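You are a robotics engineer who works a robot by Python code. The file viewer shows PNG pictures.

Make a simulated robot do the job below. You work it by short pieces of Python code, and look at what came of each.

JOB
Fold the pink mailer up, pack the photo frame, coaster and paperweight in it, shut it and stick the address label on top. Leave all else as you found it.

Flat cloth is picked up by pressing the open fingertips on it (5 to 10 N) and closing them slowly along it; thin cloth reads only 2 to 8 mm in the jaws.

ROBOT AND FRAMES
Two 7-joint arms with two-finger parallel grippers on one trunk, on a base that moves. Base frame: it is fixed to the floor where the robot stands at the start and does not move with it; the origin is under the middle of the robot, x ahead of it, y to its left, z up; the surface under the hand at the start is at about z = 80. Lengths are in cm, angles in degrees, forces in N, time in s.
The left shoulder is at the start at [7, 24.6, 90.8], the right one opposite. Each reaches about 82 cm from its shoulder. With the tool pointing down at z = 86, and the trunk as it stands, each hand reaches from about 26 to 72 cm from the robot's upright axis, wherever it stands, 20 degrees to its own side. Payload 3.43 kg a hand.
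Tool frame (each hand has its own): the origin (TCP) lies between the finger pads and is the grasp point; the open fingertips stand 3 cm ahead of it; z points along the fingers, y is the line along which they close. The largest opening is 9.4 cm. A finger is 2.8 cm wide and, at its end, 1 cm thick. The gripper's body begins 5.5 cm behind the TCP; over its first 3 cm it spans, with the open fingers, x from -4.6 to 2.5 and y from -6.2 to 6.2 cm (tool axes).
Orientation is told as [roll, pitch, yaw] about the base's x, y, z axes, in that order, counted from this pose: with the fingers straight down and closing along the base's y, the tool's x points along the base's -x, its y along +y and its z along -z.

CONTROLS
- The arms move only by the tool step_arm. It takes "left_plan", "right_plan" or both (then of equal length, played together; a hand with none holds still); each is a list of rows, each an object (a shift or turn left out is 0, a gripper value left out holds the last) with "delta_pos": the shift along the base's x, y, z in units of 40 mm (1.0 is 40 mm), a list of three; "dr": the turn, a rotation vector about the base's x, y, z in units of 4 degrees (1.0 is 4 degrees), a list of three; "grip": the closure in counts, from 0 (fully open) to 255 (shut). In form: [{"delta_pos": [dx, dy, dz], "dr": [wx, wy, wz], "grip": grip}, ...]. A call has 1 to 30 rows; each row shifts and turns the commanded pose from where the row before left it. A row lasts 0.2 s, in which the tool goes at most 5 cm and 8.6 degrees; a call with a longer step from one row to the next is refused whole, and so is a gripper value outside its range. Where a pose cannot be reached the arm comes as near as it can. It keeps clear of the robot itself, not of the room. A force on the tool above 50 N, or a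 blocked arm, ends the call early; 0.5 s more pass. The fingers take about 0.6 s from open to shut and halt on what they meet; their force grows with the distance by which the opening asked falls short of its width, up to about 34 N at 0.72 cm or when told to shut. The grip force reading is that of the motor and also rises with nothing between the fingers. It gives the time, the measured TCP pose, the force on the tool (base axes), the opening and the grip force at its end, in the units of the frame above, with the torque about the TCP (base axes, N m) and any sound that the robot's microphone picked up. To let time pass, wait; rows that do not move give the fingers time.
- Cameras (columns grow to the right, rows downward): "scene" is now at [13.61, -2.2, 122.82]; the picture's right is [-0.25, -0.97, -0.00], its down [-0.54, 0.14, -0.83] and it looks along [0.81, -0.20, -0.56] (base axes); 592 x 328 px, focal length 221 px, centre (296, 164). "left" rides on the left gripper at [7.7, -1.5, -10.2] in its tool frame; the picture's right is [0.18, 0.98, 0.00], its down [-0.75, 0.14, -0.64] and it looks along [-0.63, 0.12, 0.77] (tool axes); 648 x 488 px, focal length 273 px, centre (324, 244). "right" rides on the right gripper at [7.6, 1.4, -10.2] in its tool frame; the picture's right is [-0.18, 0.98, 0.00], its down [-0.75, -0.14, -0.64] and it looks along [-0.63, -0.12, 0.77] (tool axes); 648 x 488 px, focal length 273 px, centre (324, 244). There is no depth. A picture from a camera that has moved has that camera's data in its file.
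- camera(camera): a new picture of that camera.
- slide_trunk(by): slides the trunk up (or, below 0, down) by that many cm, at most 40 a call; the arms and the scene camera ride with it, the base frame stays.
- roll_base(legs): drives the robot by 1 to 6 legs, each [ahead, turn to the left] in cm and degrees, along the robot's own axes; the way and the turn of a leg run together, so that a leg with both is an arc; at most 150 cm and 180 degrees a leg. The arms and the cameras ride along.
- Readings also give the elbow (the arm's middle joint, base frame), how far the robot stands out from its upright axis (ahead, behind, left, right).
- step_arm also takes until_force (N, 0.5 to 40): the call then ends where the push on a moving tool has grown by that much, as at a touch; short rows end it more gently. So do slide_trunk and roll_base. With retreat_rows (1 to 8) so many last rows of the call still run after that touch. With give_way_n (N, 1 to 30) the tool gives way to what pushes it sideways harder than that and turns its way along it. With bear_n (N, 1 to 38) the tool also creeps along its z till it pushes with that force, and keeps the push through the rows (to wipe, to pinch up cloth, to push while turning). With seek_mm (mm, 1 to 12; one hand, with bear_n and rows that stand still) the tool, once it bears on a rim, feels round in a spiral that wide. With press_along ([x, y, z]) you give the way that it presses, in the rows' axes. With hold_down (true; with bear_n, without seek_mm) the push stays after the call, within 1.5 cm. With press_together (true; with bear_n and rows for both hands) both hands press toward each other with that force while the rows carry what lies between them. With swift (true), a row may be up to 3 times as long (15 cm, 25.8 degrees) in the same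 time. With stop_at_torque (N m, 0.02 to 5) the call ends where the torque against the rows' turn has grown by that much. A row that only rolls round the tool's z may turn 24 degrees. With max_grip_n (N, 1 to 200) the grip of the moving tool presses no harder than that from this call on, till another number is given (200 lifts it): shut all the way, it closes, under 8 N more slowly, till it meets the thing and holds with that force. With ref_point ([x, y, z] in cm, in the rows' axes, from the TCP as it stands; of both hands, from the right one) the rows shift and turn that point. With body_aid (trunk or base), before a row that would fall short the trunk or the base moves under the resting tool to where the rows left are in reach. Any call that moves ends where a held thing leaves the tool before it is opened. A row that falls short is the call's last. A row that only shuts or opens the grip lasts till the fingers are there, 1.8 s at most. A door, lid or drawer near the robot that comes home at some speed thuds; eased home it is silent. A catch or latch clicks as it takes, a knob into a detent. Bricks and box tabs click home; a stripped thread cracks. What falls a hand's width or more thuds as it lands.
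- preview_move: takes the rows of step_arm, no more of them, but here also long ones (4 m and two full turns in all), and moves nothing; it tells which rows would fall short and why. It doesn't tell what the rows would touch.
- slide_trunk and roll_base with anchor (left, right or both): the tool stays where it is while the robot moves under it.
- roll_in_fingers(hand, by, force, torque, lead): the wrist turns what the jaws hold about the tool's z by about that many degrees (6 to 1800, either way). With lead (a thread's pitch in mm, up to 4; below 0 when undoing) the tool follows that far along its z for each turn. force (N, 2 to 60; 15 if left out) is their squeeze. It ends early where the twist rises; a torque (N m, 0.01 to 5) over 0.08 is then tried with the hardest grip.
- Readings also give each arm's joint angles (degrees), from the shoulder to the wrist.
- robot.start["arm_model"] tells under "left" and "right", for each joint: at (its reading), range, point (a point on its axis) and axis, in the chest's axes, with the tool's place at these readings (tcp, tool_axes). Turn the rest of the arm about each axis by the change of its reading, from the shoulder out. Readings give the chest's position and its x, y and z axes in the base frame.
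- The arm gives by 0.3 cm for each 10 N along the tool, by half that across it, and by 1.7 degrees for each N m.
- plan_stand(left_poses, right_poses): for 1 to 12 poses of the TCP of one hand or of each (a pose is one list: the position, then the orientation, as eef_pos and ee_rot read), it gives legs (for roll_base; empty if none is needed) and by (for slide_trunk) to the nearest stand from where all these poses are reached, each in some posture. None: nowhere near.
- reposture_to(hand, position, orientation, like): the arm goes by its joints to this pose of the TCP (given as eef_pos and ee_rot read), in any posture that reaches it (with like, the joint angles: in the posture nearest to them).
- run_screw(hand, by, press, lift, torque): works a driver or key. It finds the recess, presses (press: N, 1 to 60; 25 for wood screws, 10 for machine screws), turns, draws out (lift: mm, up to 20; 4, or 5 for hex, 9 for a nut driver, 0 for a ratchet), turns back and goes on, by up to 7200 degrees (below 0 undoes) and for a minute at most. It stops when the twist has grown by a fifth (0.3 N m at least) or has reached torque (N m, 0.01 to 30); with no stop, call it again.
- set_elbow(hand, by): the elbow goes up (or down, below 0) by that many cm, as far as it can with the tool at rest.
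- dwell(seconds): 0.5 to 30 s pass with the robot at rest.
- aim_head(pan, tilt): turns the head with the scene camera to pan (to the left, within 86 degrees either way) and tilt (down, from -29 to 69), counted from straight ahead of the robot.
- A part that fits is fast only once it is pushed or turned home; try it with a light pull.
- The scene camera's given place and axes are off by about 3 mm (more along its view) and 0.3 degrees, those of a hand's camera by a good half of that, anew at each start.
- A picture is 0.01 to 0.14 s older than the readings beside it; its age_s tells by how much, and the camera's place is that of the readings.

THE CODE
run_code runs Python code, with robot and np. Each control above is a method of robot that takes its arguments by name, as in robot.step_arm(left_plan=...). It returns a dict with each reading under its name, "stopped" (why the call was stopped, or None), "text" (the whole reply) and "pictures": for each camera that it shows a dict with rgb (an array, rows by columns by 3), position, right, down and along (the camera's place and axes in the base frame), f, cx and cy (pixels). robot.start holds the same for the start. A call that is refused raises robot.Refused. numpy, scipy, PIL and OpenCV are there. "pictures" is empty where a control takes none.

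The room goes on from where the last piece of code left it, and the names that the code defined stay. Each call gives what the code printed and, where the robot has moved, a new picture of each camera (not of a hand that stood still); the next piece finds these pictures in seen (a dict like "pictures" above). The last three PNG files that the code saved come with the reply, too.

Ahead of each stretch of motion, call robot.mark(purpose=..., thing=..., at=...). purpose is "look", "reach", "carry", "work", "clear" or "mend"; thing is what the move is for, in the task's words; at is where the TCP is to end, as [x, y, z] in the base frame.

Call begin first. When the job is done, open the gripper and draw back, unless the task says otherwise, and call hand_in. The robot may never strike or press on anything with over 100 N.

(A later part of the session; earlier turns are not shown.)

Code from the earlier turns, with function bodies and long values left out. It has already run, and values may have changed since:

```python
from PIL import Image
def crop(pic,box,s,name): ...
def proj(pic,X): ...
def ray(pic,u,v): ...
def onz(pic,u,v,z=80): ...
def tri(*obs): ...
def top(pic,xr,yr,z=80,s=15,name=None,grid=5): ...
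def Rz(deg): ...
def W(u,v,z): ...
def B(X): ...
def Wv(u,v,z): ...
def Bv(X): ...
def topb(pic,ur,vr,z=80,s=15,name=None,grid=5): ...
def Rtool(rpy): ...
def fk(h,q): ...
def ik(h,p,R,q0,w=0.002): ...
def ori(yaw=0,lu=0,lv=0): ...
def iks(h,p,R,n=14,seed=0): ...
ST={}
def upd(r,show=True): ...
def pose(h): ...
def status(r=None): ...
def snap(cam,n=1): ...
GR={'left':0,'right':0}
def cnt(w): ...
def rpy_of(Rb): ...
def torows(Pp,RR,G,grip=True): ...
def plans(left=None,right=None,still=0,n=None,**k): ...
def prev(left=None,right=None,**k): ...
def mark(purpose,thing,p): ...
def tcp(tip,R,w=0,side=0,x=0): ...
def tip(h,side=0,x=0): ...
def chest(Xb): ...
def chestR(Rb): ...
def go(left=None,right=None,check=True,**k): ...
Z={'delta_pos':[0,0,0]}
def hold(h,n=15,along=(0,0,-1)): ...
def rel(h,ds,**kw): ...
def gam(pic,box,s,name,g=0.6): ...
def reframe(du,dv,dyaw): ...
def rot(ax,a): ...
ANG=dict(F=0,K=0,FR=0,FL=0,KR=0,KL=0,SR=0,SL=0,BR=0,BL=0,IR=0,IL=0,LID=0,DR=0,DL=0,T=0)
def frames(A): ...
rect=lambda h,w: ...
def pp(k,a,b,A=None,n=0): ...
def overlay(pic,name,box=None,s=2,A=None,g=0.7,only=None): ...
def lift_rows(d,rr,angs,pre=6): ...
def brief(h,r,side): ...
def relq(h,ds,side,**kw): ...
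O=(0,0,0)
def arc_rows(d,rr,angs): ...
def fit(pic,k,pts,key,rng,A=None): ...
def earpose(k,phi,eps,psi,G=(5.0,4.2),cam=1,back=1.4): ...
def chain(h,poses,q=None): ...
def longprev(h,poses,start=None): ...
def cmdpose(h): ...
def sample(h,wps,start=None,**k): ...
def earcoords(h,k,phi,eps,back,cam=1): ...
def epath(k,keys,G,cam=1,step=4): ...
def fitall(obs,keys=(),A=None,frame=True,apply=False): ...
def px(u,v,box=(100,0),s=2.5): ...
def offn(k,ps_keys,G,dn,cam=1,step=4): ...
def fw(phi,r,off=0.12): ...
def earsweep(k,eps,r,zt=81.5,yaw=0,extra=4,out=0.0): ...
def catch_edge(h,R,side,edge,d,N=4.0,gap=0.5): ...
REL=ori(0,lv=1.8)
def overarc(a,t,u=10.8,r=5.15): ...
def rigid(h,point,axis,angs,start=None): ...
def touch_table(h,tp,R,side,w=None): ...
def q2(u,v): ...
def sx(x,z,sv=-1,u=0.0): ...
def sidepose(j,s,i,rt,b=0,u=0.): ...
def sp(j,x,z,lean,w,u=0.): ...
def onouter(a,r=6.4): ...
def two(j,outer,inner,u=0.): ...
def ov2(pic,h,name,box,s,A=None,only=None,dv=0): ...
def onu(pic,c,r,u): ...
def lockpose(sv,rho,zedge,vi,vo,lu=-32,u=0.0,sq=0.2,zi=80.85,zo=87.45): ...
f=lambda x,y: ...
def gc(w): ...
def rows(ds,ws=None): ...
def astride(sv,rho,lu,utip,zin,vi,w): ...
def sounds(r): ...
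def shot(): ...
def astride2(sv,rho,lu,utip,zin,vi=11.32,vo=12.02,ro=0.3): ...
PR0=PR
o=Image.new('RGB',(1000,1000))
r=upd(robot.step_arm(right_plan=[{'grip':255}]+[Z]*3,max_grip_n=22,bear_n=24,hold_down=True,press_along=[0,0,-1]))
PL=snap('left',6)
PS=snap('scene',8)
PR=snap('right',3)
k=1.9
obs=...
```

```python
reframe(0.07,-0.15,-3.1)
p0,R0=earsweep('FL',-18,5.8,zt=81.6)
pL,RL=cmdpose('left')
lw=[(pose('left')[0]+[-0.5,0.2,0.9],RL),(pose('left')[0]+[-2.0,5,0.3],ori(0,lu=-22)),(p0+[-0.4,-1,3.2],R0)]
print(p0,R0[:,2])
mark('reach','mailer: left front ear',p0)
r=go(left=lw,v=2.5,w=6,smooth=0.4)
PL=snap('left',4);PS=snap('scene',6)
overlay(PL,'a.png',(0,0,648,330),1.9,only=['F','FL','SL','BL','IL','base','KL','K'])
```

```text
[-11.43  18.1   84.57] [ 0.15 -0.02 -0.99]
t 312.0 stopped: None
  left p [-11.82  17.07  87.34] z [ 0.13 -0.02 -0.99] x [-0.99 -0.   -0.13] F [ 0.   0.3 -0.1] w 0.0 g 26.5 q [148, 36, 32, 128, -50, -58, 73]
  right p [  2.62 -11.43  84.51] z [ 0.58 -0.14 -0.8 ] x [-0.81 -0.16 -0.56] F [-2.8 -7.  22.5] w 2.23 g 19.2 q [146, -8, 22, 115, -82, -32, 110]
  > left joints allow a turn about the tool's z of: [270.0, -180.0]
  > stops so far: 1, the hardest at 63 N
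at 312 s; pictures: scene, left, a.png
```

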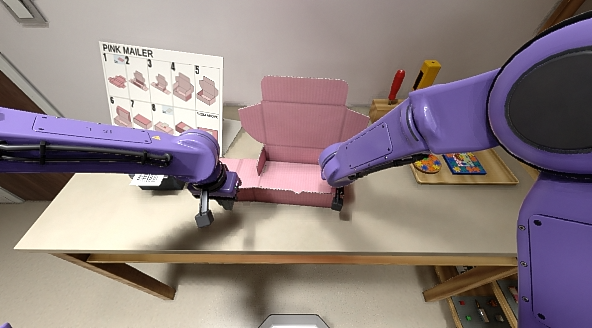

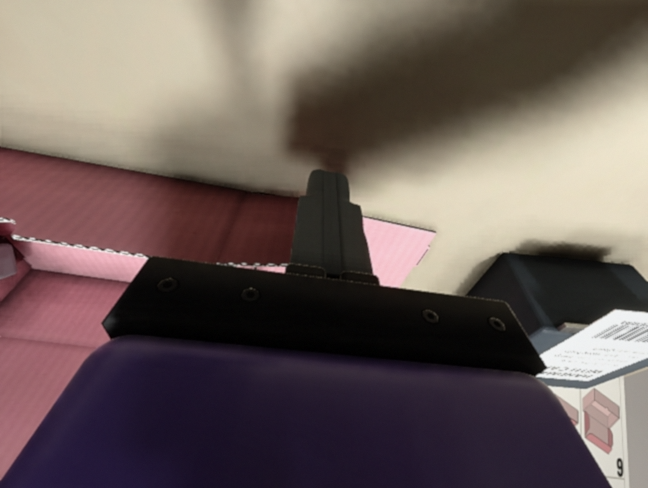

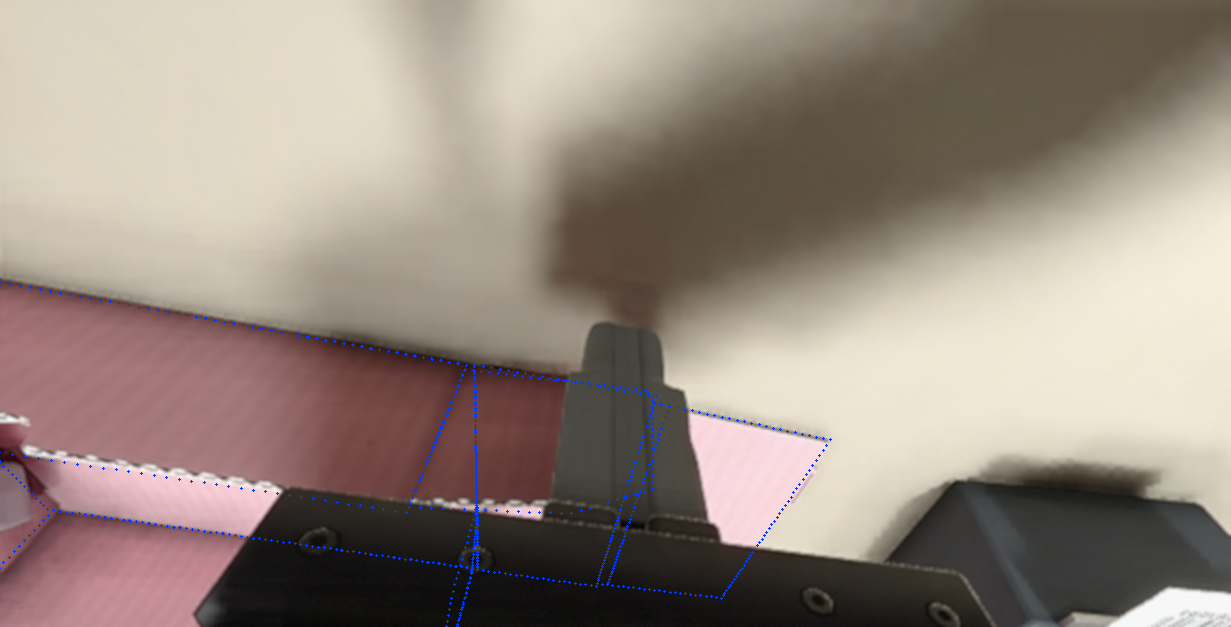

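```python
PLA=PL
sw=[earsweep('FL',-16,5.8,zt=81.6)]+[earsweep('FL',e,5.8+0.2*min(1,max(0,e)/90),zt=81.5) for e in(-5,10,25,40,55,70,85)]+[earsweep('FL',e,r_,zt=81.5) for e,r_ in((98,3.7),(112,3.9),(126,4.2),(140,4.5))]
for p,R in sw: print((p+3*R[:,2]).round(2),end=' ')
mark('work','mailer: left front ear',sw[-1][0])
r=go(left=sw,v=1.3,w=5,until_force=12)
print(tip('left'))
PL=snap('left',2);overlay(PL,'a.png',(0,0,648,330),1.9,A={'FL':140,'F':88},only=['F','FL','SL','base','KL','K'])
```

```text
[-10.79  18.1   81.6 ] [-9.71 18.32 81.5 ] [-8.19 18.3  81.5 ] [-6.72 17.9  81.5 ] [-5.39 17.13 81.5 ] [-4.31 16.03 81.5 ] [-3.54 14.68 81.5 ] [-3.14 13.17 81.5 ] [-2.62 12.13 81.5 ] [-2.65 11.18 81.5 ] [-2.84 10.16 81.5 ] [-3.33  9.17 81.5 ] t 319.5 stopped: None
  left p [-3.01  9.76 84.34] z [-0.12 -0.17 -0.98] x [-0.99  0.01  0.12] F [ 0.3  1.5 -1.2] w 0.0 g 26.3 q [122, 22, 45, 95, -25, -69, 59]
  right p [  2.62 -11.4   84.49] z [ 0.58 -0.13 -0.81] x [-0.81 -0.16 -0.56] F [-2.3 -7.  23.8] w 2.18 g 18.5 q [146, -8, 22, 115, -82, -32, 110]
  > left joints allow a turn about the tool's z of: [290.0, -160.0]
  > stops so far: 1, the hardest at 63 N
[-3.37  9.26 81.4 ]
at 320 s; pictures: scene, left, a.png
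```

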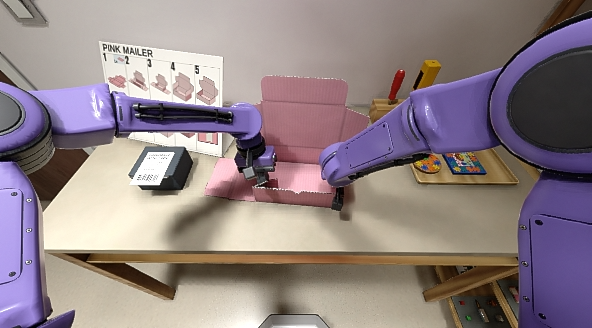

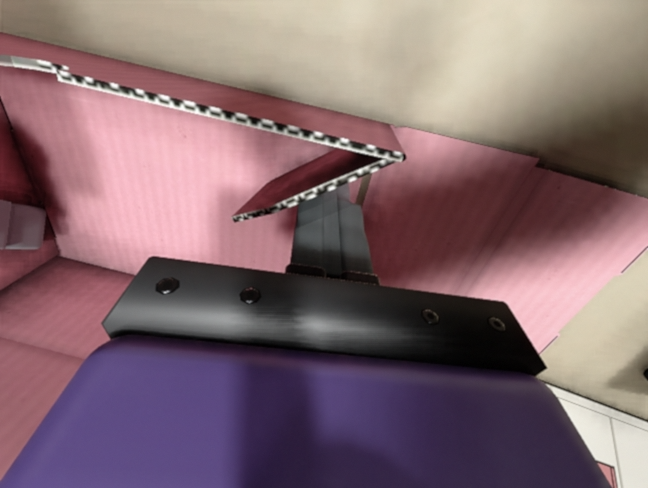

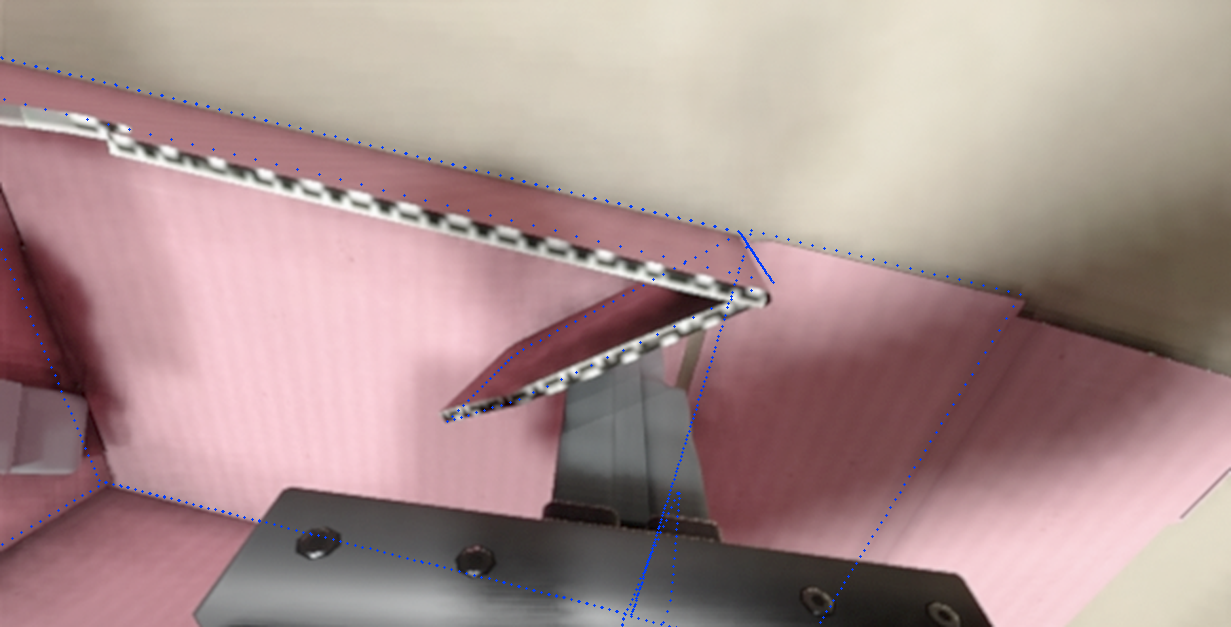

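```python
r=upd(robot.dwell(seconds=9),False)
PS=snap('scene',12)
crop(PS,(110,130,240,210),9,'a.png')
crop(PLA,(440,220,648,420),5,'b.png')
topb(PS,(-14,16),(20,52),z=80,s=25,name='c.png',grid=2)
```

```text
at 329 s; pictures: scene, a.png, b.png, c.png
```

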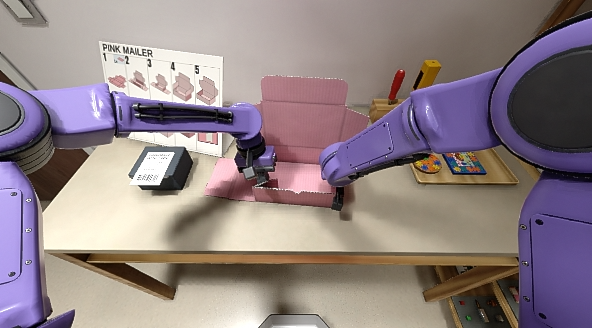

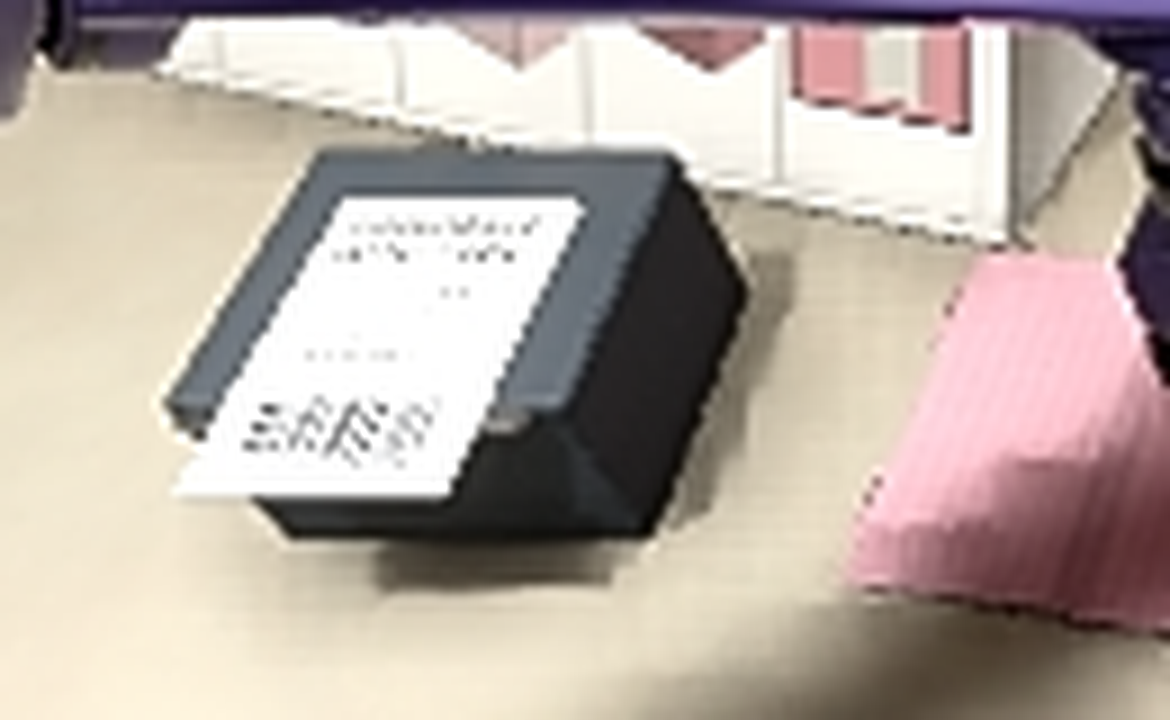

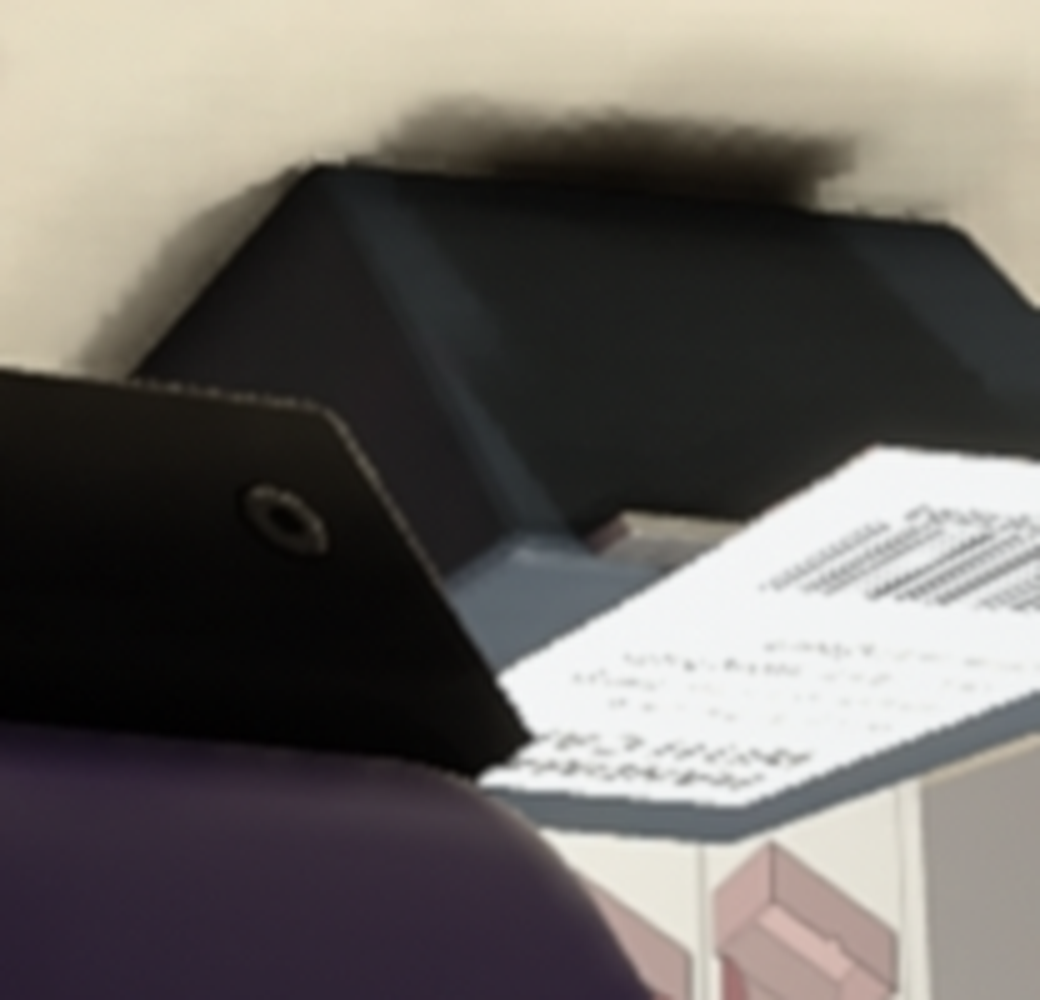

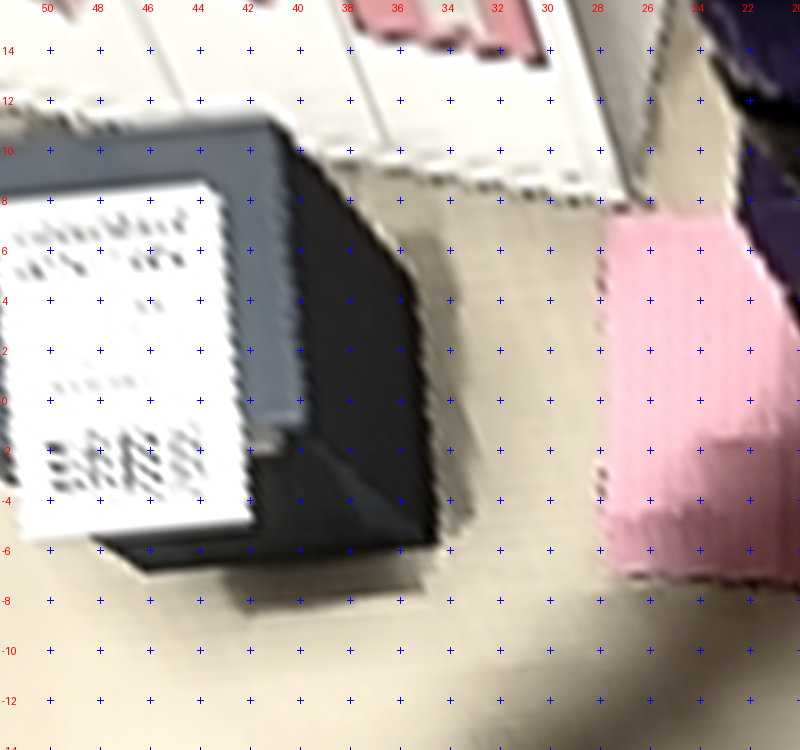

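```python
fs=lambda x,y:(PS,110+x/9,130+y/9);fl=lambda x,y:(PLA,440+x/5,220+y/5)
LAB={}
for n,a,b in [('holder foot FR',(650,538),(318,166)),('holder top FR',(560,412),(512,540)),('label FR',(450,497),(875,447)),('label BL',(345,198),(735,805)),('holder top BL',(322,152),(725,840))]:
    X,res=tri(fs(*a),fl(*b));LAB[n]=X;print(n,B(X),res)
zl=LAB['label FR'][2]
for n,a in [('label FL',(172,493)),('label BR',(585,200)),('label BL',(345,198)),('label FR',(450,497))]: print(n,B(onz(*fs(*a),zl)))
PSLAB=PS
def body_pts(p,R,w):
    P_=[]
    for z,xs,ys in [(-5.5,(2.6,-4.7),6.4),(-9,(3.0,-4.7),6.4),(-13,(3.0,-4.7),6.0)]:
        P_+=[p+R@np.array([x,y,z]) for x in xs for y in(-ys,ys)]
    for z in(-15,-18,-21,-24): P_+=[p+R@np.array([5.2*np.cos(a),5.2*np.sin(a),z]) for a in np.arange(0,6.28,0.8)]
    return np.array(P_)
for x,z,lean,w in [(*onouter(35),67,9.4),(*onouter(50),66,9.4),(*onouter(87),60,9.4)]:
    p,R,w=sp('L',x,z,lean,w);Q=body_pts(p,R,w);print(lean,p,'min z over holder',Q[Q[:,1]>33.5][:,2].min() if (Q[:,1]>33.5).any() else None,'min z',Q[:,2].min(),'max v',Q[:,1].max())
for s,i in [(0,95),(30,70),(65,45),(65,20)]:
    p,R=sidepose('L',s,i,1.5);Q=body_pts(p,R,1);print(s,i,p,R[:,2],Q[:,2].min(),Q[:,1].min(),Q[:,1].max())
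```

```text
holder foot FR [-4.67 35.47 78.45] [array([ 0.6, -0.5]), array([ 2.3, -1.1])]
holder top FR [-5.31 34.7  86.43] [array([ 0.9, -0.6]), array([ 4.2, -1.2])]
label FR [-8.88 36.44 86.66] [array([ 0.3, -0.3]), array([ 1.6, -0.9])]
label BL [ 2.23 45.51 86.82] [array([ 0.6, -0.4]), array([ 2.5, -0.6])]
holder top BL [ 4.34 47.51 86.69] [array([ 0.7, -0.4]), array([ 2.7, -0.6])]
label FL [-9.59 44.62 86.66]
label BR [ 2.83 37.83 86.66]
label BL [ 2.19 45.77 86.66]
label FR [-8.98 36.46 86.66]
67 [ 0.   18.08 89.17] min z over holder 90.24392287674142 min z 85.42533032950747 max v 42.198060980408336
66 [ 0.   16.87 90.43] min z over holder 93.00512802238715 min z 86.82263986314469 max v 40.90863898160279
60 [ 0.   12.53 92.04] min z over holder 99.53490293202316 min z 89.24375224037144 max v 35.91639034351805
0 95 [ 0.   19.36 84.56] [-0.    0.09 -1.  ] 89.48415022733245 12.105717042597448 25.254088640310588
30 70 [ 0.   17.91 88.46] [-0.    0.17 -0.98] 92.76672919305373 8.641268350088426 23.257888532505895
65 45 [ 0.   13.65 91.47] [-0.    0.34 -0.94] 94.44782880816433 0.5734498165121451 17.782515607524655
65 20 [ 0.   15.58 91.72] [-0.   -0.09 -1.  ] 96.64398174492197 9.684595627440935 22.85062653931232
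at 329 s; pictures: none, as the robot has not moved
```

```python
Ra=ori(0,lv=4)
pe=tcp([0,26.95+0.55,81.0],REL,9.41,1)
lw=[earsweep('FL',120,4.1,zt=81.5),(tcp([-2.6,12.3,81.6],ori(0,lv=9)),ori(0,lv=9),0),(tcp([-2.2,16.0,82.2],Ra),Ra,0),(tcp([-1.0,20.0,82.4],Ra),Ra,5.0),(pe+[0,0,0.6],REL,9.41),(pe,REL,9.41)]
mark('reach','mailer: left side, free edge',pe)
r=go(left=lw,v=2.2,w=6,smooth=0.3)
print(tip('left',1),tip('left',-1))
PL=snap('left',4);overlay(PL,'a.png',(0,0,648,330),1.9,A={'FL':85,'F':89,'KL':86},only=['F','FL','SL','BL','IL','KL'])
```

```text
t 330.5 stopped: None
  left p [ 0.08 22.73 84.18] z [-0.   -0.03 -1.  ] x [-1. -0.  0.] F [-0.2  0.6 -0.1] w 9.35 g 0.0 q [126, 33, 37, 94, -37, -71, 52]
  right p [  2.56 -11.42  84.43] z [ 0.58 -0.13 -0.81] x [-0.82 -0.16 -0.55] F [-2.2 -6.3 24. ] w 2.18 g 18.2 q [146, -8, 22, 115, -82, -32, 110]
  > left joints allow a turn about the tool's z of: [250.0, -170.0]
  > stops so far: 1, the hardest at 63 N
[ 0.07 27.31 81.03] [ 0.07 17.96 81.34]
at 331 s; pictures: scene, left, a.png
```

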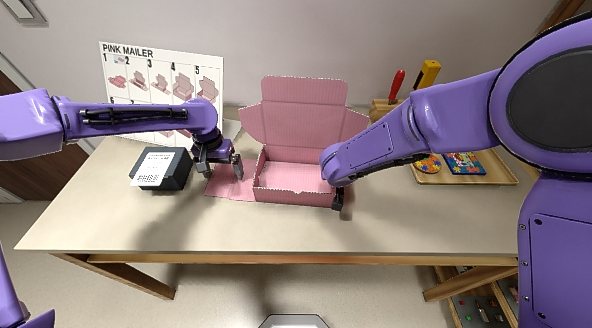

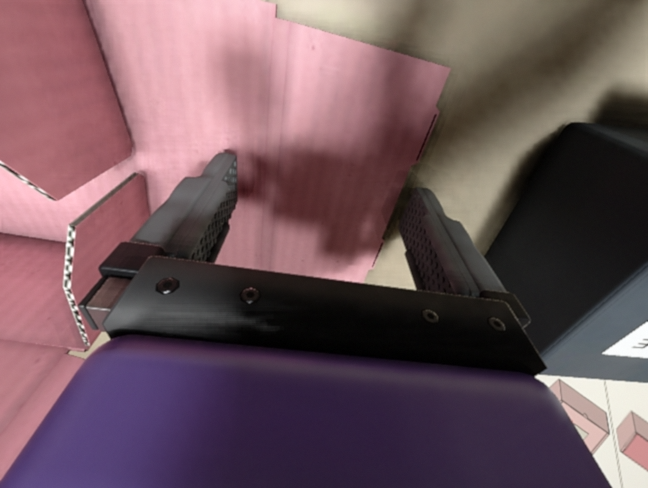

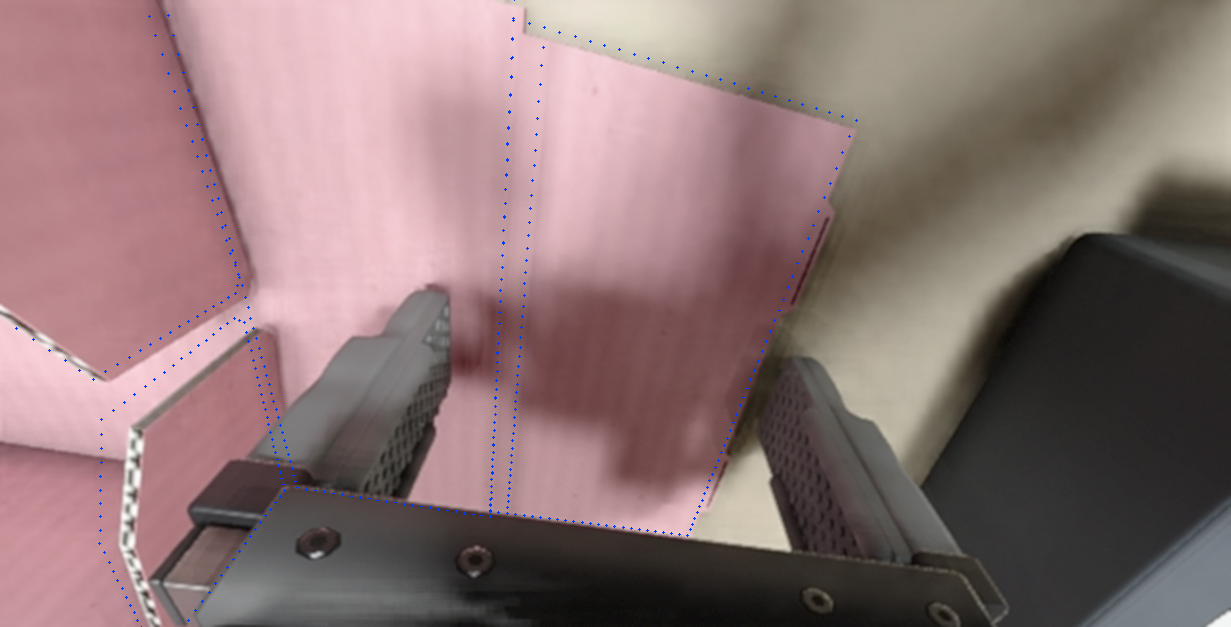

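```python
k=1.9
x=fitall([(PL,'IL',7.15,-7.05,855/k,128/k),(PL,'SL',7.25,-7.7,524/k,8/k),(PL,'KL',7.3,5.4,135/k,428/k),(PL,'KL',7.3,0.7,258/k,328/k),(PL,'KL',4.8,6.7,128/k,545/k),(PL,'FL',7.3,5.4,105/k,378/k),(PL,'FL',7.3,0.7,248/k,297/k)],keys=('K','KL','F','FL'),A={'FL':85})
mark('work','mailer: left inner wall up',tcp([0,19.1,87.2],REL,9.41,1))
r=catch_edge('left',REL,1,(0,26.9),[0,-1,0],N=6.0,gap=0.55)
d=np.array([0,-1.,0])
ds=[x_+0.04*d for x_ in arc_rows(d,7.18,[0,4,8,12,16,20])]
r=relq('left',ds+[O],1,until_force=14)
PL=snap('left',3);overlay(PL,'a.png',(0,0,648,330),1.9,A={'FL':85,'F':89,'KL':81,'IL':18},only=['SL','BL','IL'])
```

```text
du,dv,dyaw [-0.06  0.09 -0.46] {'K': np.float64(88.1), 'KL': np.float64(81.6), 'F': np.float64(87.1), 'FL': np.float64(82.1)} res [ 2.1  0.8 -1.1 -1.1  1.1 -0.1  1.2 -1.3 -3.   1.3 -0.1  1.7 -0.   1. ]
table [-0.06 27.51 79.95] True
t 334.6 tip [-0.02 27.03 79.93] Fmean [-1.31  7.83  4.81] F [-1.15  8.11  5.  ] 
t 335.5 tip [-0.02 27.01 79.93] Fmean [-2.07  8.65  5.12] F [-2.07  9.09  6.2 ] 
t 337.0 tip [-0.06 26.71 82.56] Fmean None F [ 0.62 15.83  2.7 ]
at 337 s; pictures: scene, left, a.png
```

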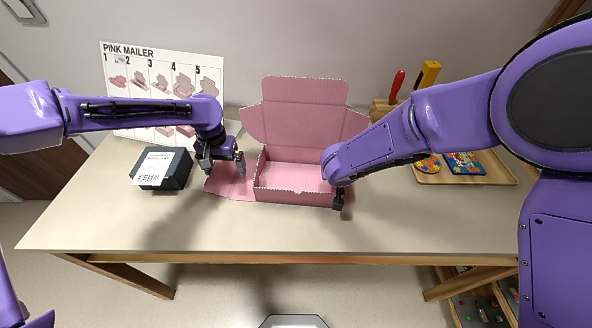

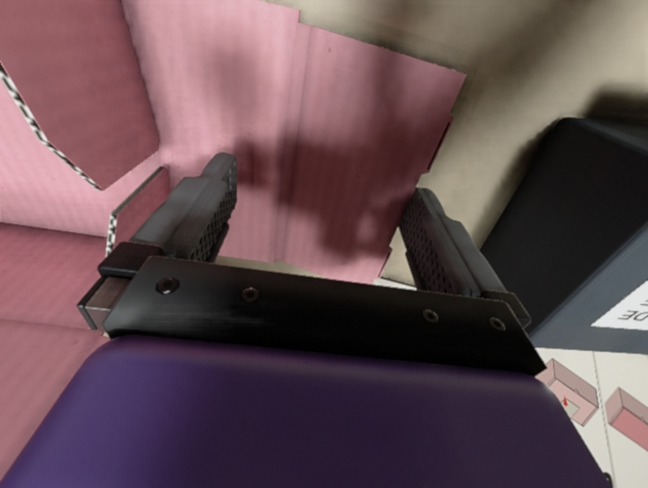

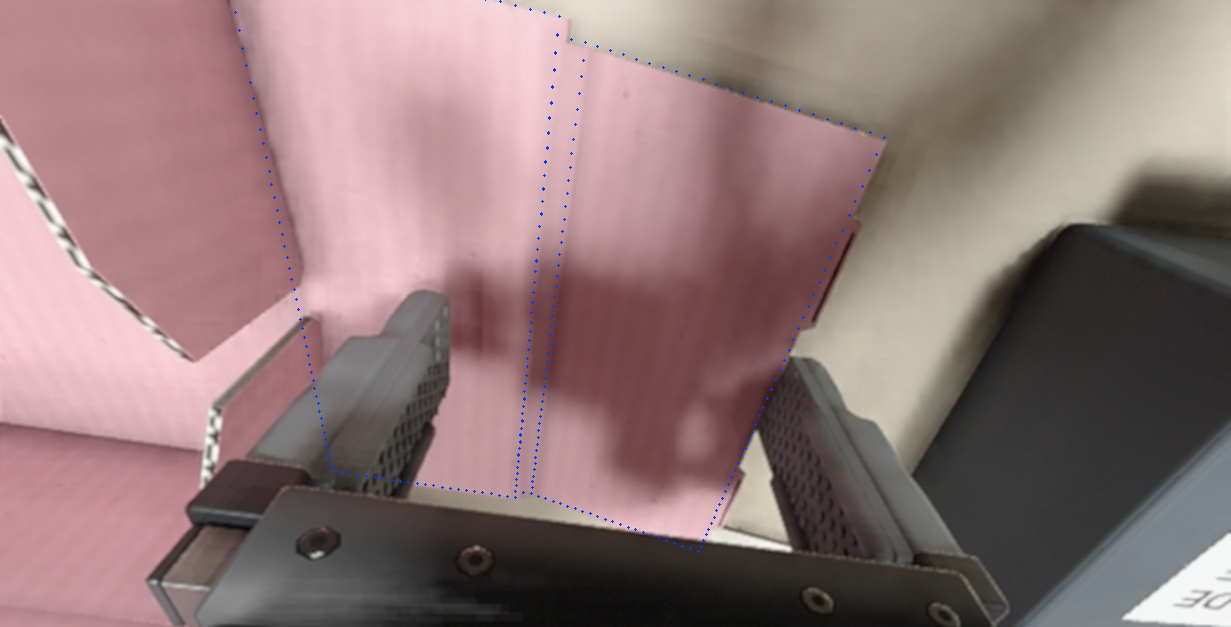

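```python
x=fitall([(PL,'IL',7.15,-7.05,886/k,140/k),(PL,'IL',7.15,-5.55,858/k,212/k),(PL,'SL',7.25,-7.7,570/k,19/k),(PL,'IL',0,7.35,535/k,497/k),(PL,'SL',7.25,7.7,518/k,498/k)],keys=('IL','SL'),A={'IL':18})
print(pp('IL',7.15,0,{'IL':x[3],'SL':x[4]}),tip('left',1))
crop(PL,(370,140,460,260),8,'a.png')
```

```text
du,dv,dyaw [-0.13  0.18 -0.46] {'IL': np.float64(11.9), 'SL': np.float64(0.4)} res [ 1.3  0.6 -0.7 -1.1 -0.3  0.7 -0.5 -0.9 -0.2  0.5]
[ 0.   26.74 81.64] [-0.06 26.71 82.56]
at 337 s; pictures: a.png
```

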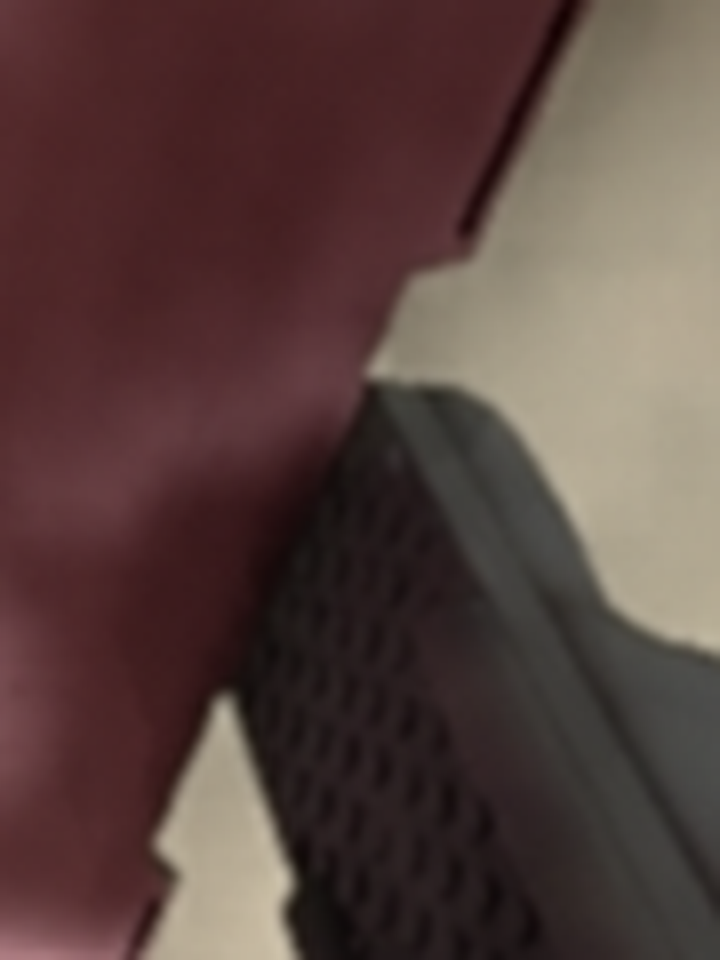

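```python
angs=[20,24,28,33,38,44,50,57,64,72,80,88,97]
ds=arc_rows(d,7.18,angs)
ds=[x_+(0.02 if a<45 else 0.0)*d+np.array([0,0,-0.05 if a>=44 else 0]) for x_,a in zip(ds,angs)]
r=relq('left',ds+[O],1,until_force=20)
PL=snap('left',3);overlay(PL,'a.png',(0,0,648,330),1.9,A={'FL':85,'F':89,'KL':81,'IL':95},only=['SL','BL','IL'])
print(tip('left',-1))
```

```text
t 341.4 tip [ 0.02 18.22 86.99] Fmean None F [ 1.98 -1.39  6.2 ] 
[ 0.01  8.86 87.19]
at 341 s; pictures: scene, left, a.png
```

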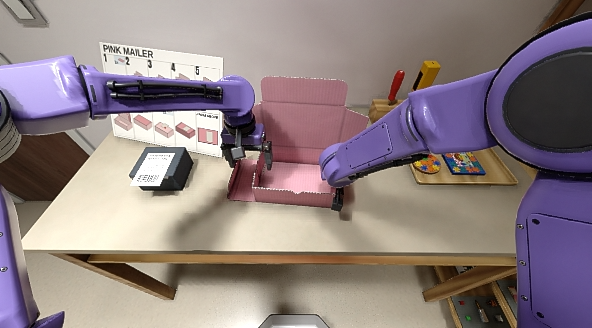

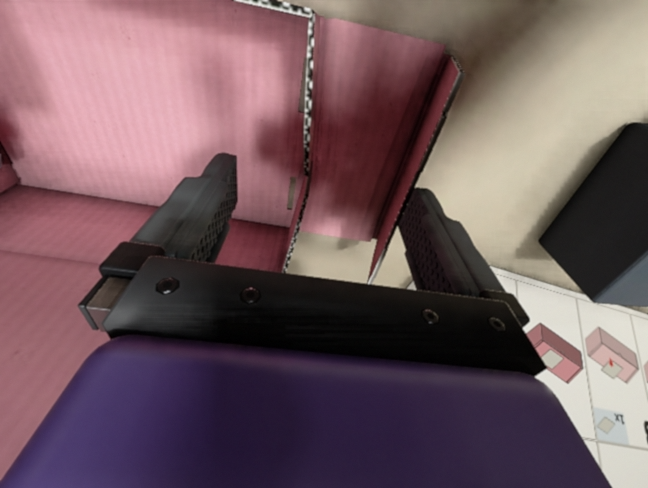

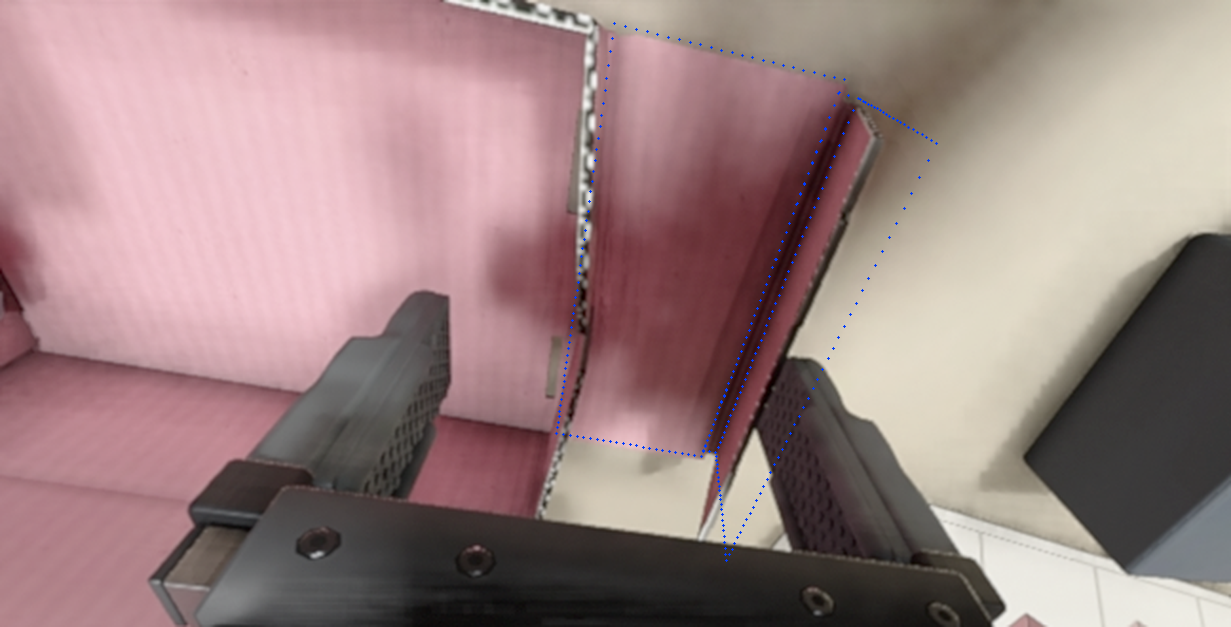

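```python
reframe(-0.05,0.05,-0.3)
Rv0=ori(0,lv=1.0)
def ot(h,w,ang=96): return (tcp([0,19.77+0.12+h/np.tan(np.radians(ang)),80.1+h],Rv0,w,1),Rv0,w)
lw=[ot(6.9,6.0,100),ot(6.6,2.4,98),ot(4.5,2.0),ot(2.4,1.8),(*sidepose('L',0,94,2.2),1.0)]
mark('reach','mailer: left inner wall',lw[-1][0])
r=go(left=lw,v=1.5,w=5,until_force=12,show=False);brief('left',r,1)
r=upd(robot.step_arm(left_plan=[{'grip':255}],max_grip_n=12),False);GR['left']=255
print(ST['left_gripper_width'],ST['left_finger_force'],Bv(ST['left_contact_force']),pose('left')[0],lw[-1][0])
lift=[sidepose('L',s,94-48*s/66,2.2) for s in np.arange(6,67,6)]
prev(left=lift,v=0.8,w=4)
print(ST['right_finger_force'])
```

```text
t 344.0 tip [ 0.01 18.55 87.29] Fmean None F [-1.35  0.32  3.5 ] stopped in row 4 (left hand): the force on the tool changed by as much as was asked; the commanded pose now lies on the row's line, as far along as the tool got
0.0 25.1 [1.36 1.04 1.5 ] [-0.07 17.85 90.04] [ 0.   19.39 85.27]
17 rows
every row is in reach
18.4
at 345 s; pictures: scene, left
```

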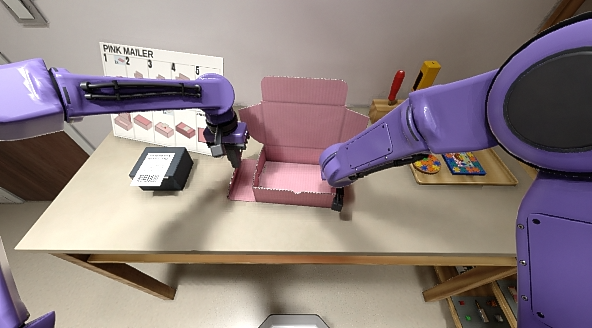

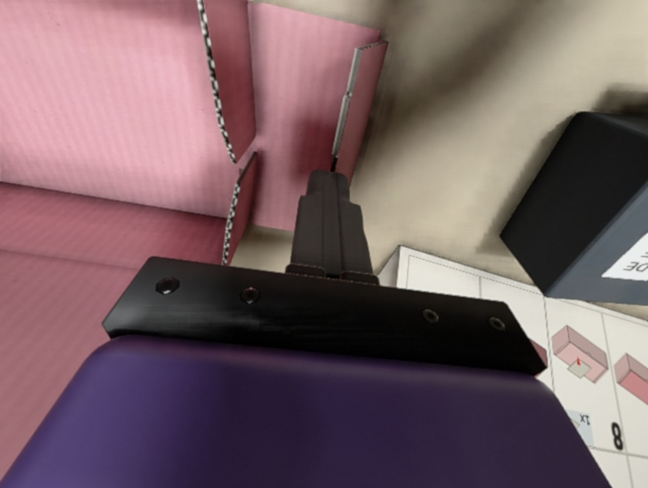

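```python
p,R=sidepose('L',0,66,9.3)
mark('mend','mailer: left inner wall',p)
p0,R0=pose('left')
r=go(left=[(p0+[0,0.3,1.3],R0,0),(p0+[0,3.0,2.0],ori(0,lv=12),1.5),(p,R,3.2)],v=2.0,w=6,smooth=0.4,max_grip_n=200)
PL=snap('left',4);overlay(PL,'a.png',(0,0,648,330),1.9,A={'FL':85,'F':89,'KL':81,'IL':62},only=['SL','BL','IL'])
```

```text
t 346.9 stopped: None
  left p [ 0.03 24.63 91.47] z [ 0.   -0.41 -0.91] x [-1.    0.   -0.01] F [0.5 0.1 0.8] w 3.21 g 0.0 q [127, 48, 44, 91, -20, -78, 38]
  right p [  2.72 -11.39  84.37] z [ 0.57 -0.13 -0.81] x [-0.82 -0.17 -0.55] F [-1.8 -6.2 27.4] w 2.17 g 18.0 q [145, -8, 22, 115, -83, -32, 110]
  > left joints allow a turn about the tool's z of: [230.0, -180.0]
  > stops so far: 1, the hardest at 63 N
at 347 s; pictures: scene, left, a.png
```

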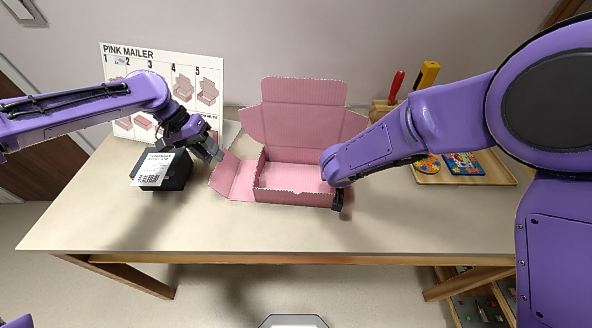

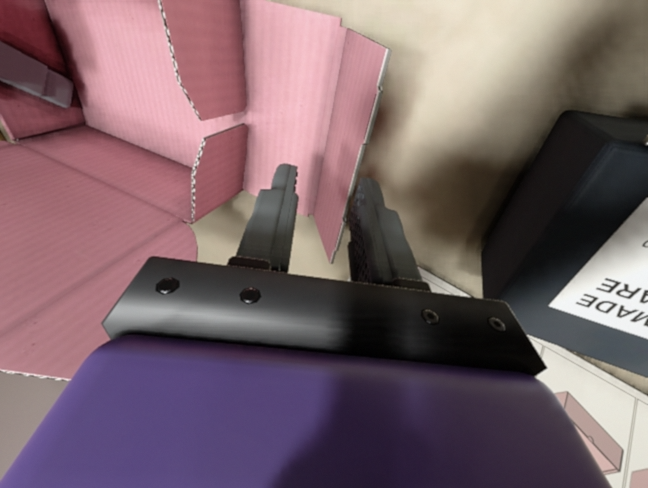

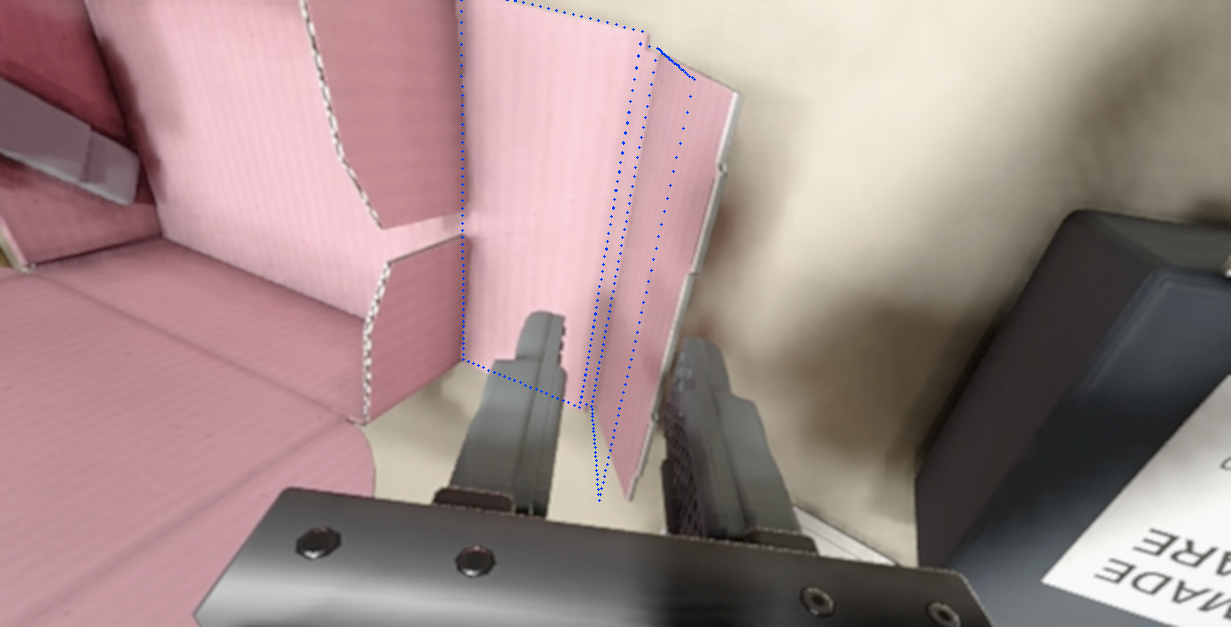

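```python
x=fitall([(PL,'IL',7.15,-7.05,738/k,93/k),(PL,'IL',7.15,7.05,631/k,498/k),(PL,'SL',7.25,-7.7,648/k,33/k),(PL,'SL',0,7.7,464/k,360/k),(PL,'KL',7.3,5.4,388/k,263/k),(PL,'FL',7.3,5.4,383/k,227/k)],keys=('IL','KL','FL'),A={'IL':50,'FL':84,'F':88,'KL':81})
i0=x[3]
lw=[(*sidepose('L',0,i0+5,8.0),3.2),(*sidepose('L',0,i0+7,5.0),3.2),(*sidepose('L',0,i0+9,2.3),3.2)]
mark('reach','mailer: left inner wall',lw[-1][0])
r=go(left=lw,v=1.2,w=5,until_force=8,show=False);brief('left',r,1)
if not r['stopped']:
    r=upd(robot.step_arm(left_plan=[{'grip':255}],max_grip_n=12),False);GR['left']=255
    print(ST['left_gripper_width'],ST['left_finger_force'],Bv(ST['left_contact_force']),pose('left')[0],lw[-1][0])
i1=i0+9
lift=[sidepose('L',s,i1+(47-i1)*s/66,2.3) for s in np.arange(6,67,6)]
prev(left=lift,v=0.8,w=4)
```

```text
du,dv,dyaw [0.05 0.1  0.05] {'IL': np.float64(53.1), 'KL': np.float64(81.8), 'FL': np.float64(83.3)} res [ 1.4 -0.7 -1.9  2.2 -1.7  0.   0.6  0.4  0.8 -1.4 -0.2  0.9]
t 350.5 tip [ 0.03 22.06 81.38] Fmean None F [-0.23  0.77  0.1 ] 
0.68 26.6 [-1.84 -0.14  0.8 ] [ 0.21 22.21 84.72] [ 0.   22.23 84.76]
16 rows
every row is in reach
at 353 s; pictures: scene, left
```

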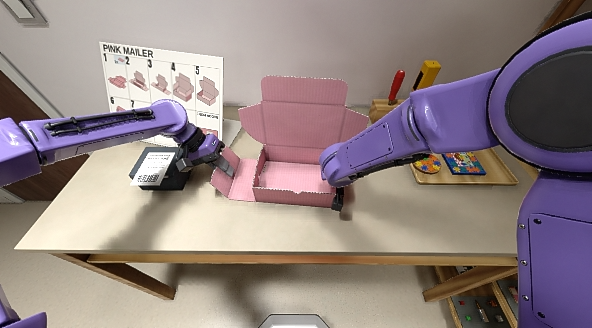

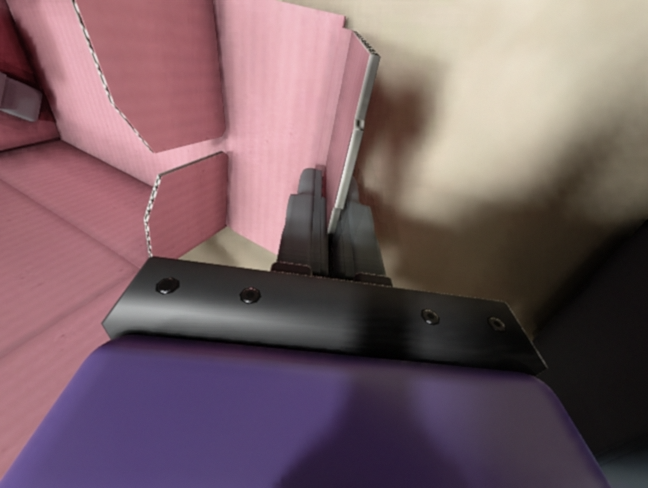

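```python
mark('work','mailer: left side up',lift[-1][0])
r=go(left=lift,v=0.8,w=4,until_force=16)
PL=snap('left',3);overlay(PL,'a.png',(0,0,648,330),1.9,A={'FL':88,'F':89,'KL':86,'SL':66,'IL':47},only=['SL','BL','IL','F','K'])
```

```text
t 358.1 stopped: None
  left p [-0.08 13.16 92.08] z [-0.01  0.39 -0.92] x [-1.   -0.01  0.  ] F [ 2.7  0.7 -0.3] w 0.69 g 27.3 q [136, 2, 37, 87, -22, -90, 72]
  right p [  2.58 -11.3   84.38] z [ 0.58 -0.12 -0.81] x [-0.82 -0.17 -0.55] F [ 0.6 -1.4 23.4] w 2.15 g 19.8 q [146, -8, 22, 115, -83, -31, 110]
  > left joints allow a turn about the tool's z of: [300.0, -90.0]
  > stops so far: 1, the hardest at 63 N
at 358 s; pictures: scene, left, a.png
```

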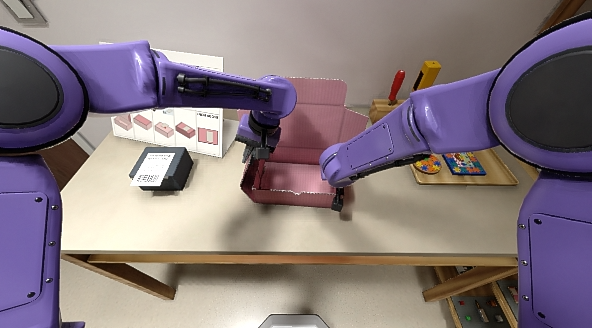

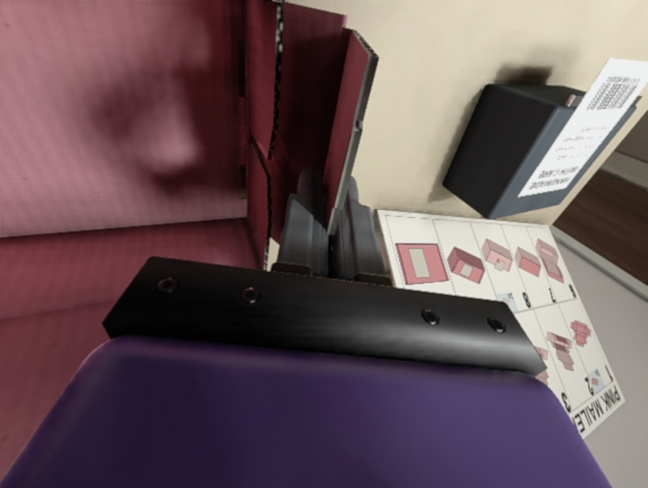

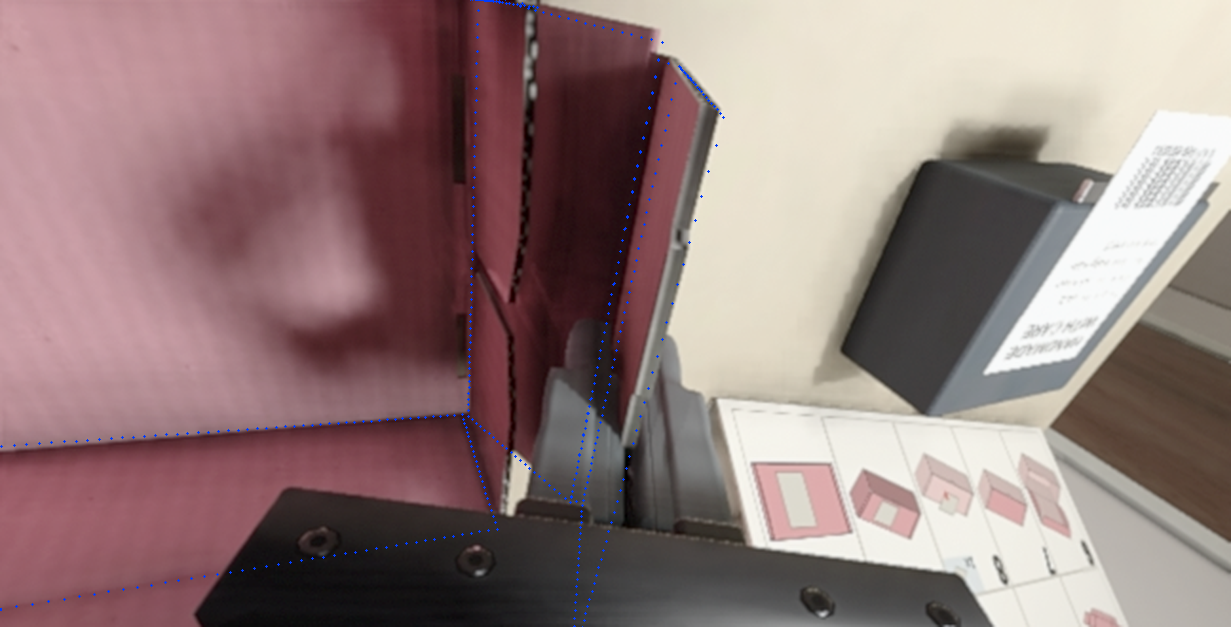

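```python
PLB=snap('left',8)
lw=[sp('L',3.0,9.7,-20,2.5),sp('L',5.5,9.0,-5,5),sp('L',9.3,7.5,20,8),sp('L',9.8,4.2,45,9.41)]
mark('reach','mailer: left outer wall',sp('L',*onouter(30),66,9.41)[0])
r=go(left=lw,v=2.4,w=7,smooth=0.3,max_grip_n=200)
print(tip('left',1),tip('left',-1))
PL=snap('left',4);overlay(PL,'a.png',(0,0,648,330),1.9,A={'FL':85,'F':89,'KL':83,'SL':28,'IL':52},only=['SL','BL','IL','FL','KL'])
```

```text
t 361.3 stopped: None
  left p [ 0.01 20.26 89.65] z [ 0.01 -0.7  -0.71] x [-1.    0.   -0.02] F [ 0.3  0.6 -0.4] w 9.39 g 0.0 q [116, 53, 52, 91, -8, -70, 25]
  right p [  2.57 -11.3   84.37] z [ 0.57 -0.12 -0.81] x [-0.82 -0.17 -0.55] F [-0.3 -3.3 24.5] w 2.15 g 20.0 q [145, -8, 22, 115, -83, -31, 110]
  > left joints allow a turn about the tool's z of: [220.0, -180.0]
  > stops so far: 1, the hardest at 63 N
[ 0.1  21.49 84.22] [-0.01 14.81 90.82]
at 361 s; pictures: scene, left, a.png
```

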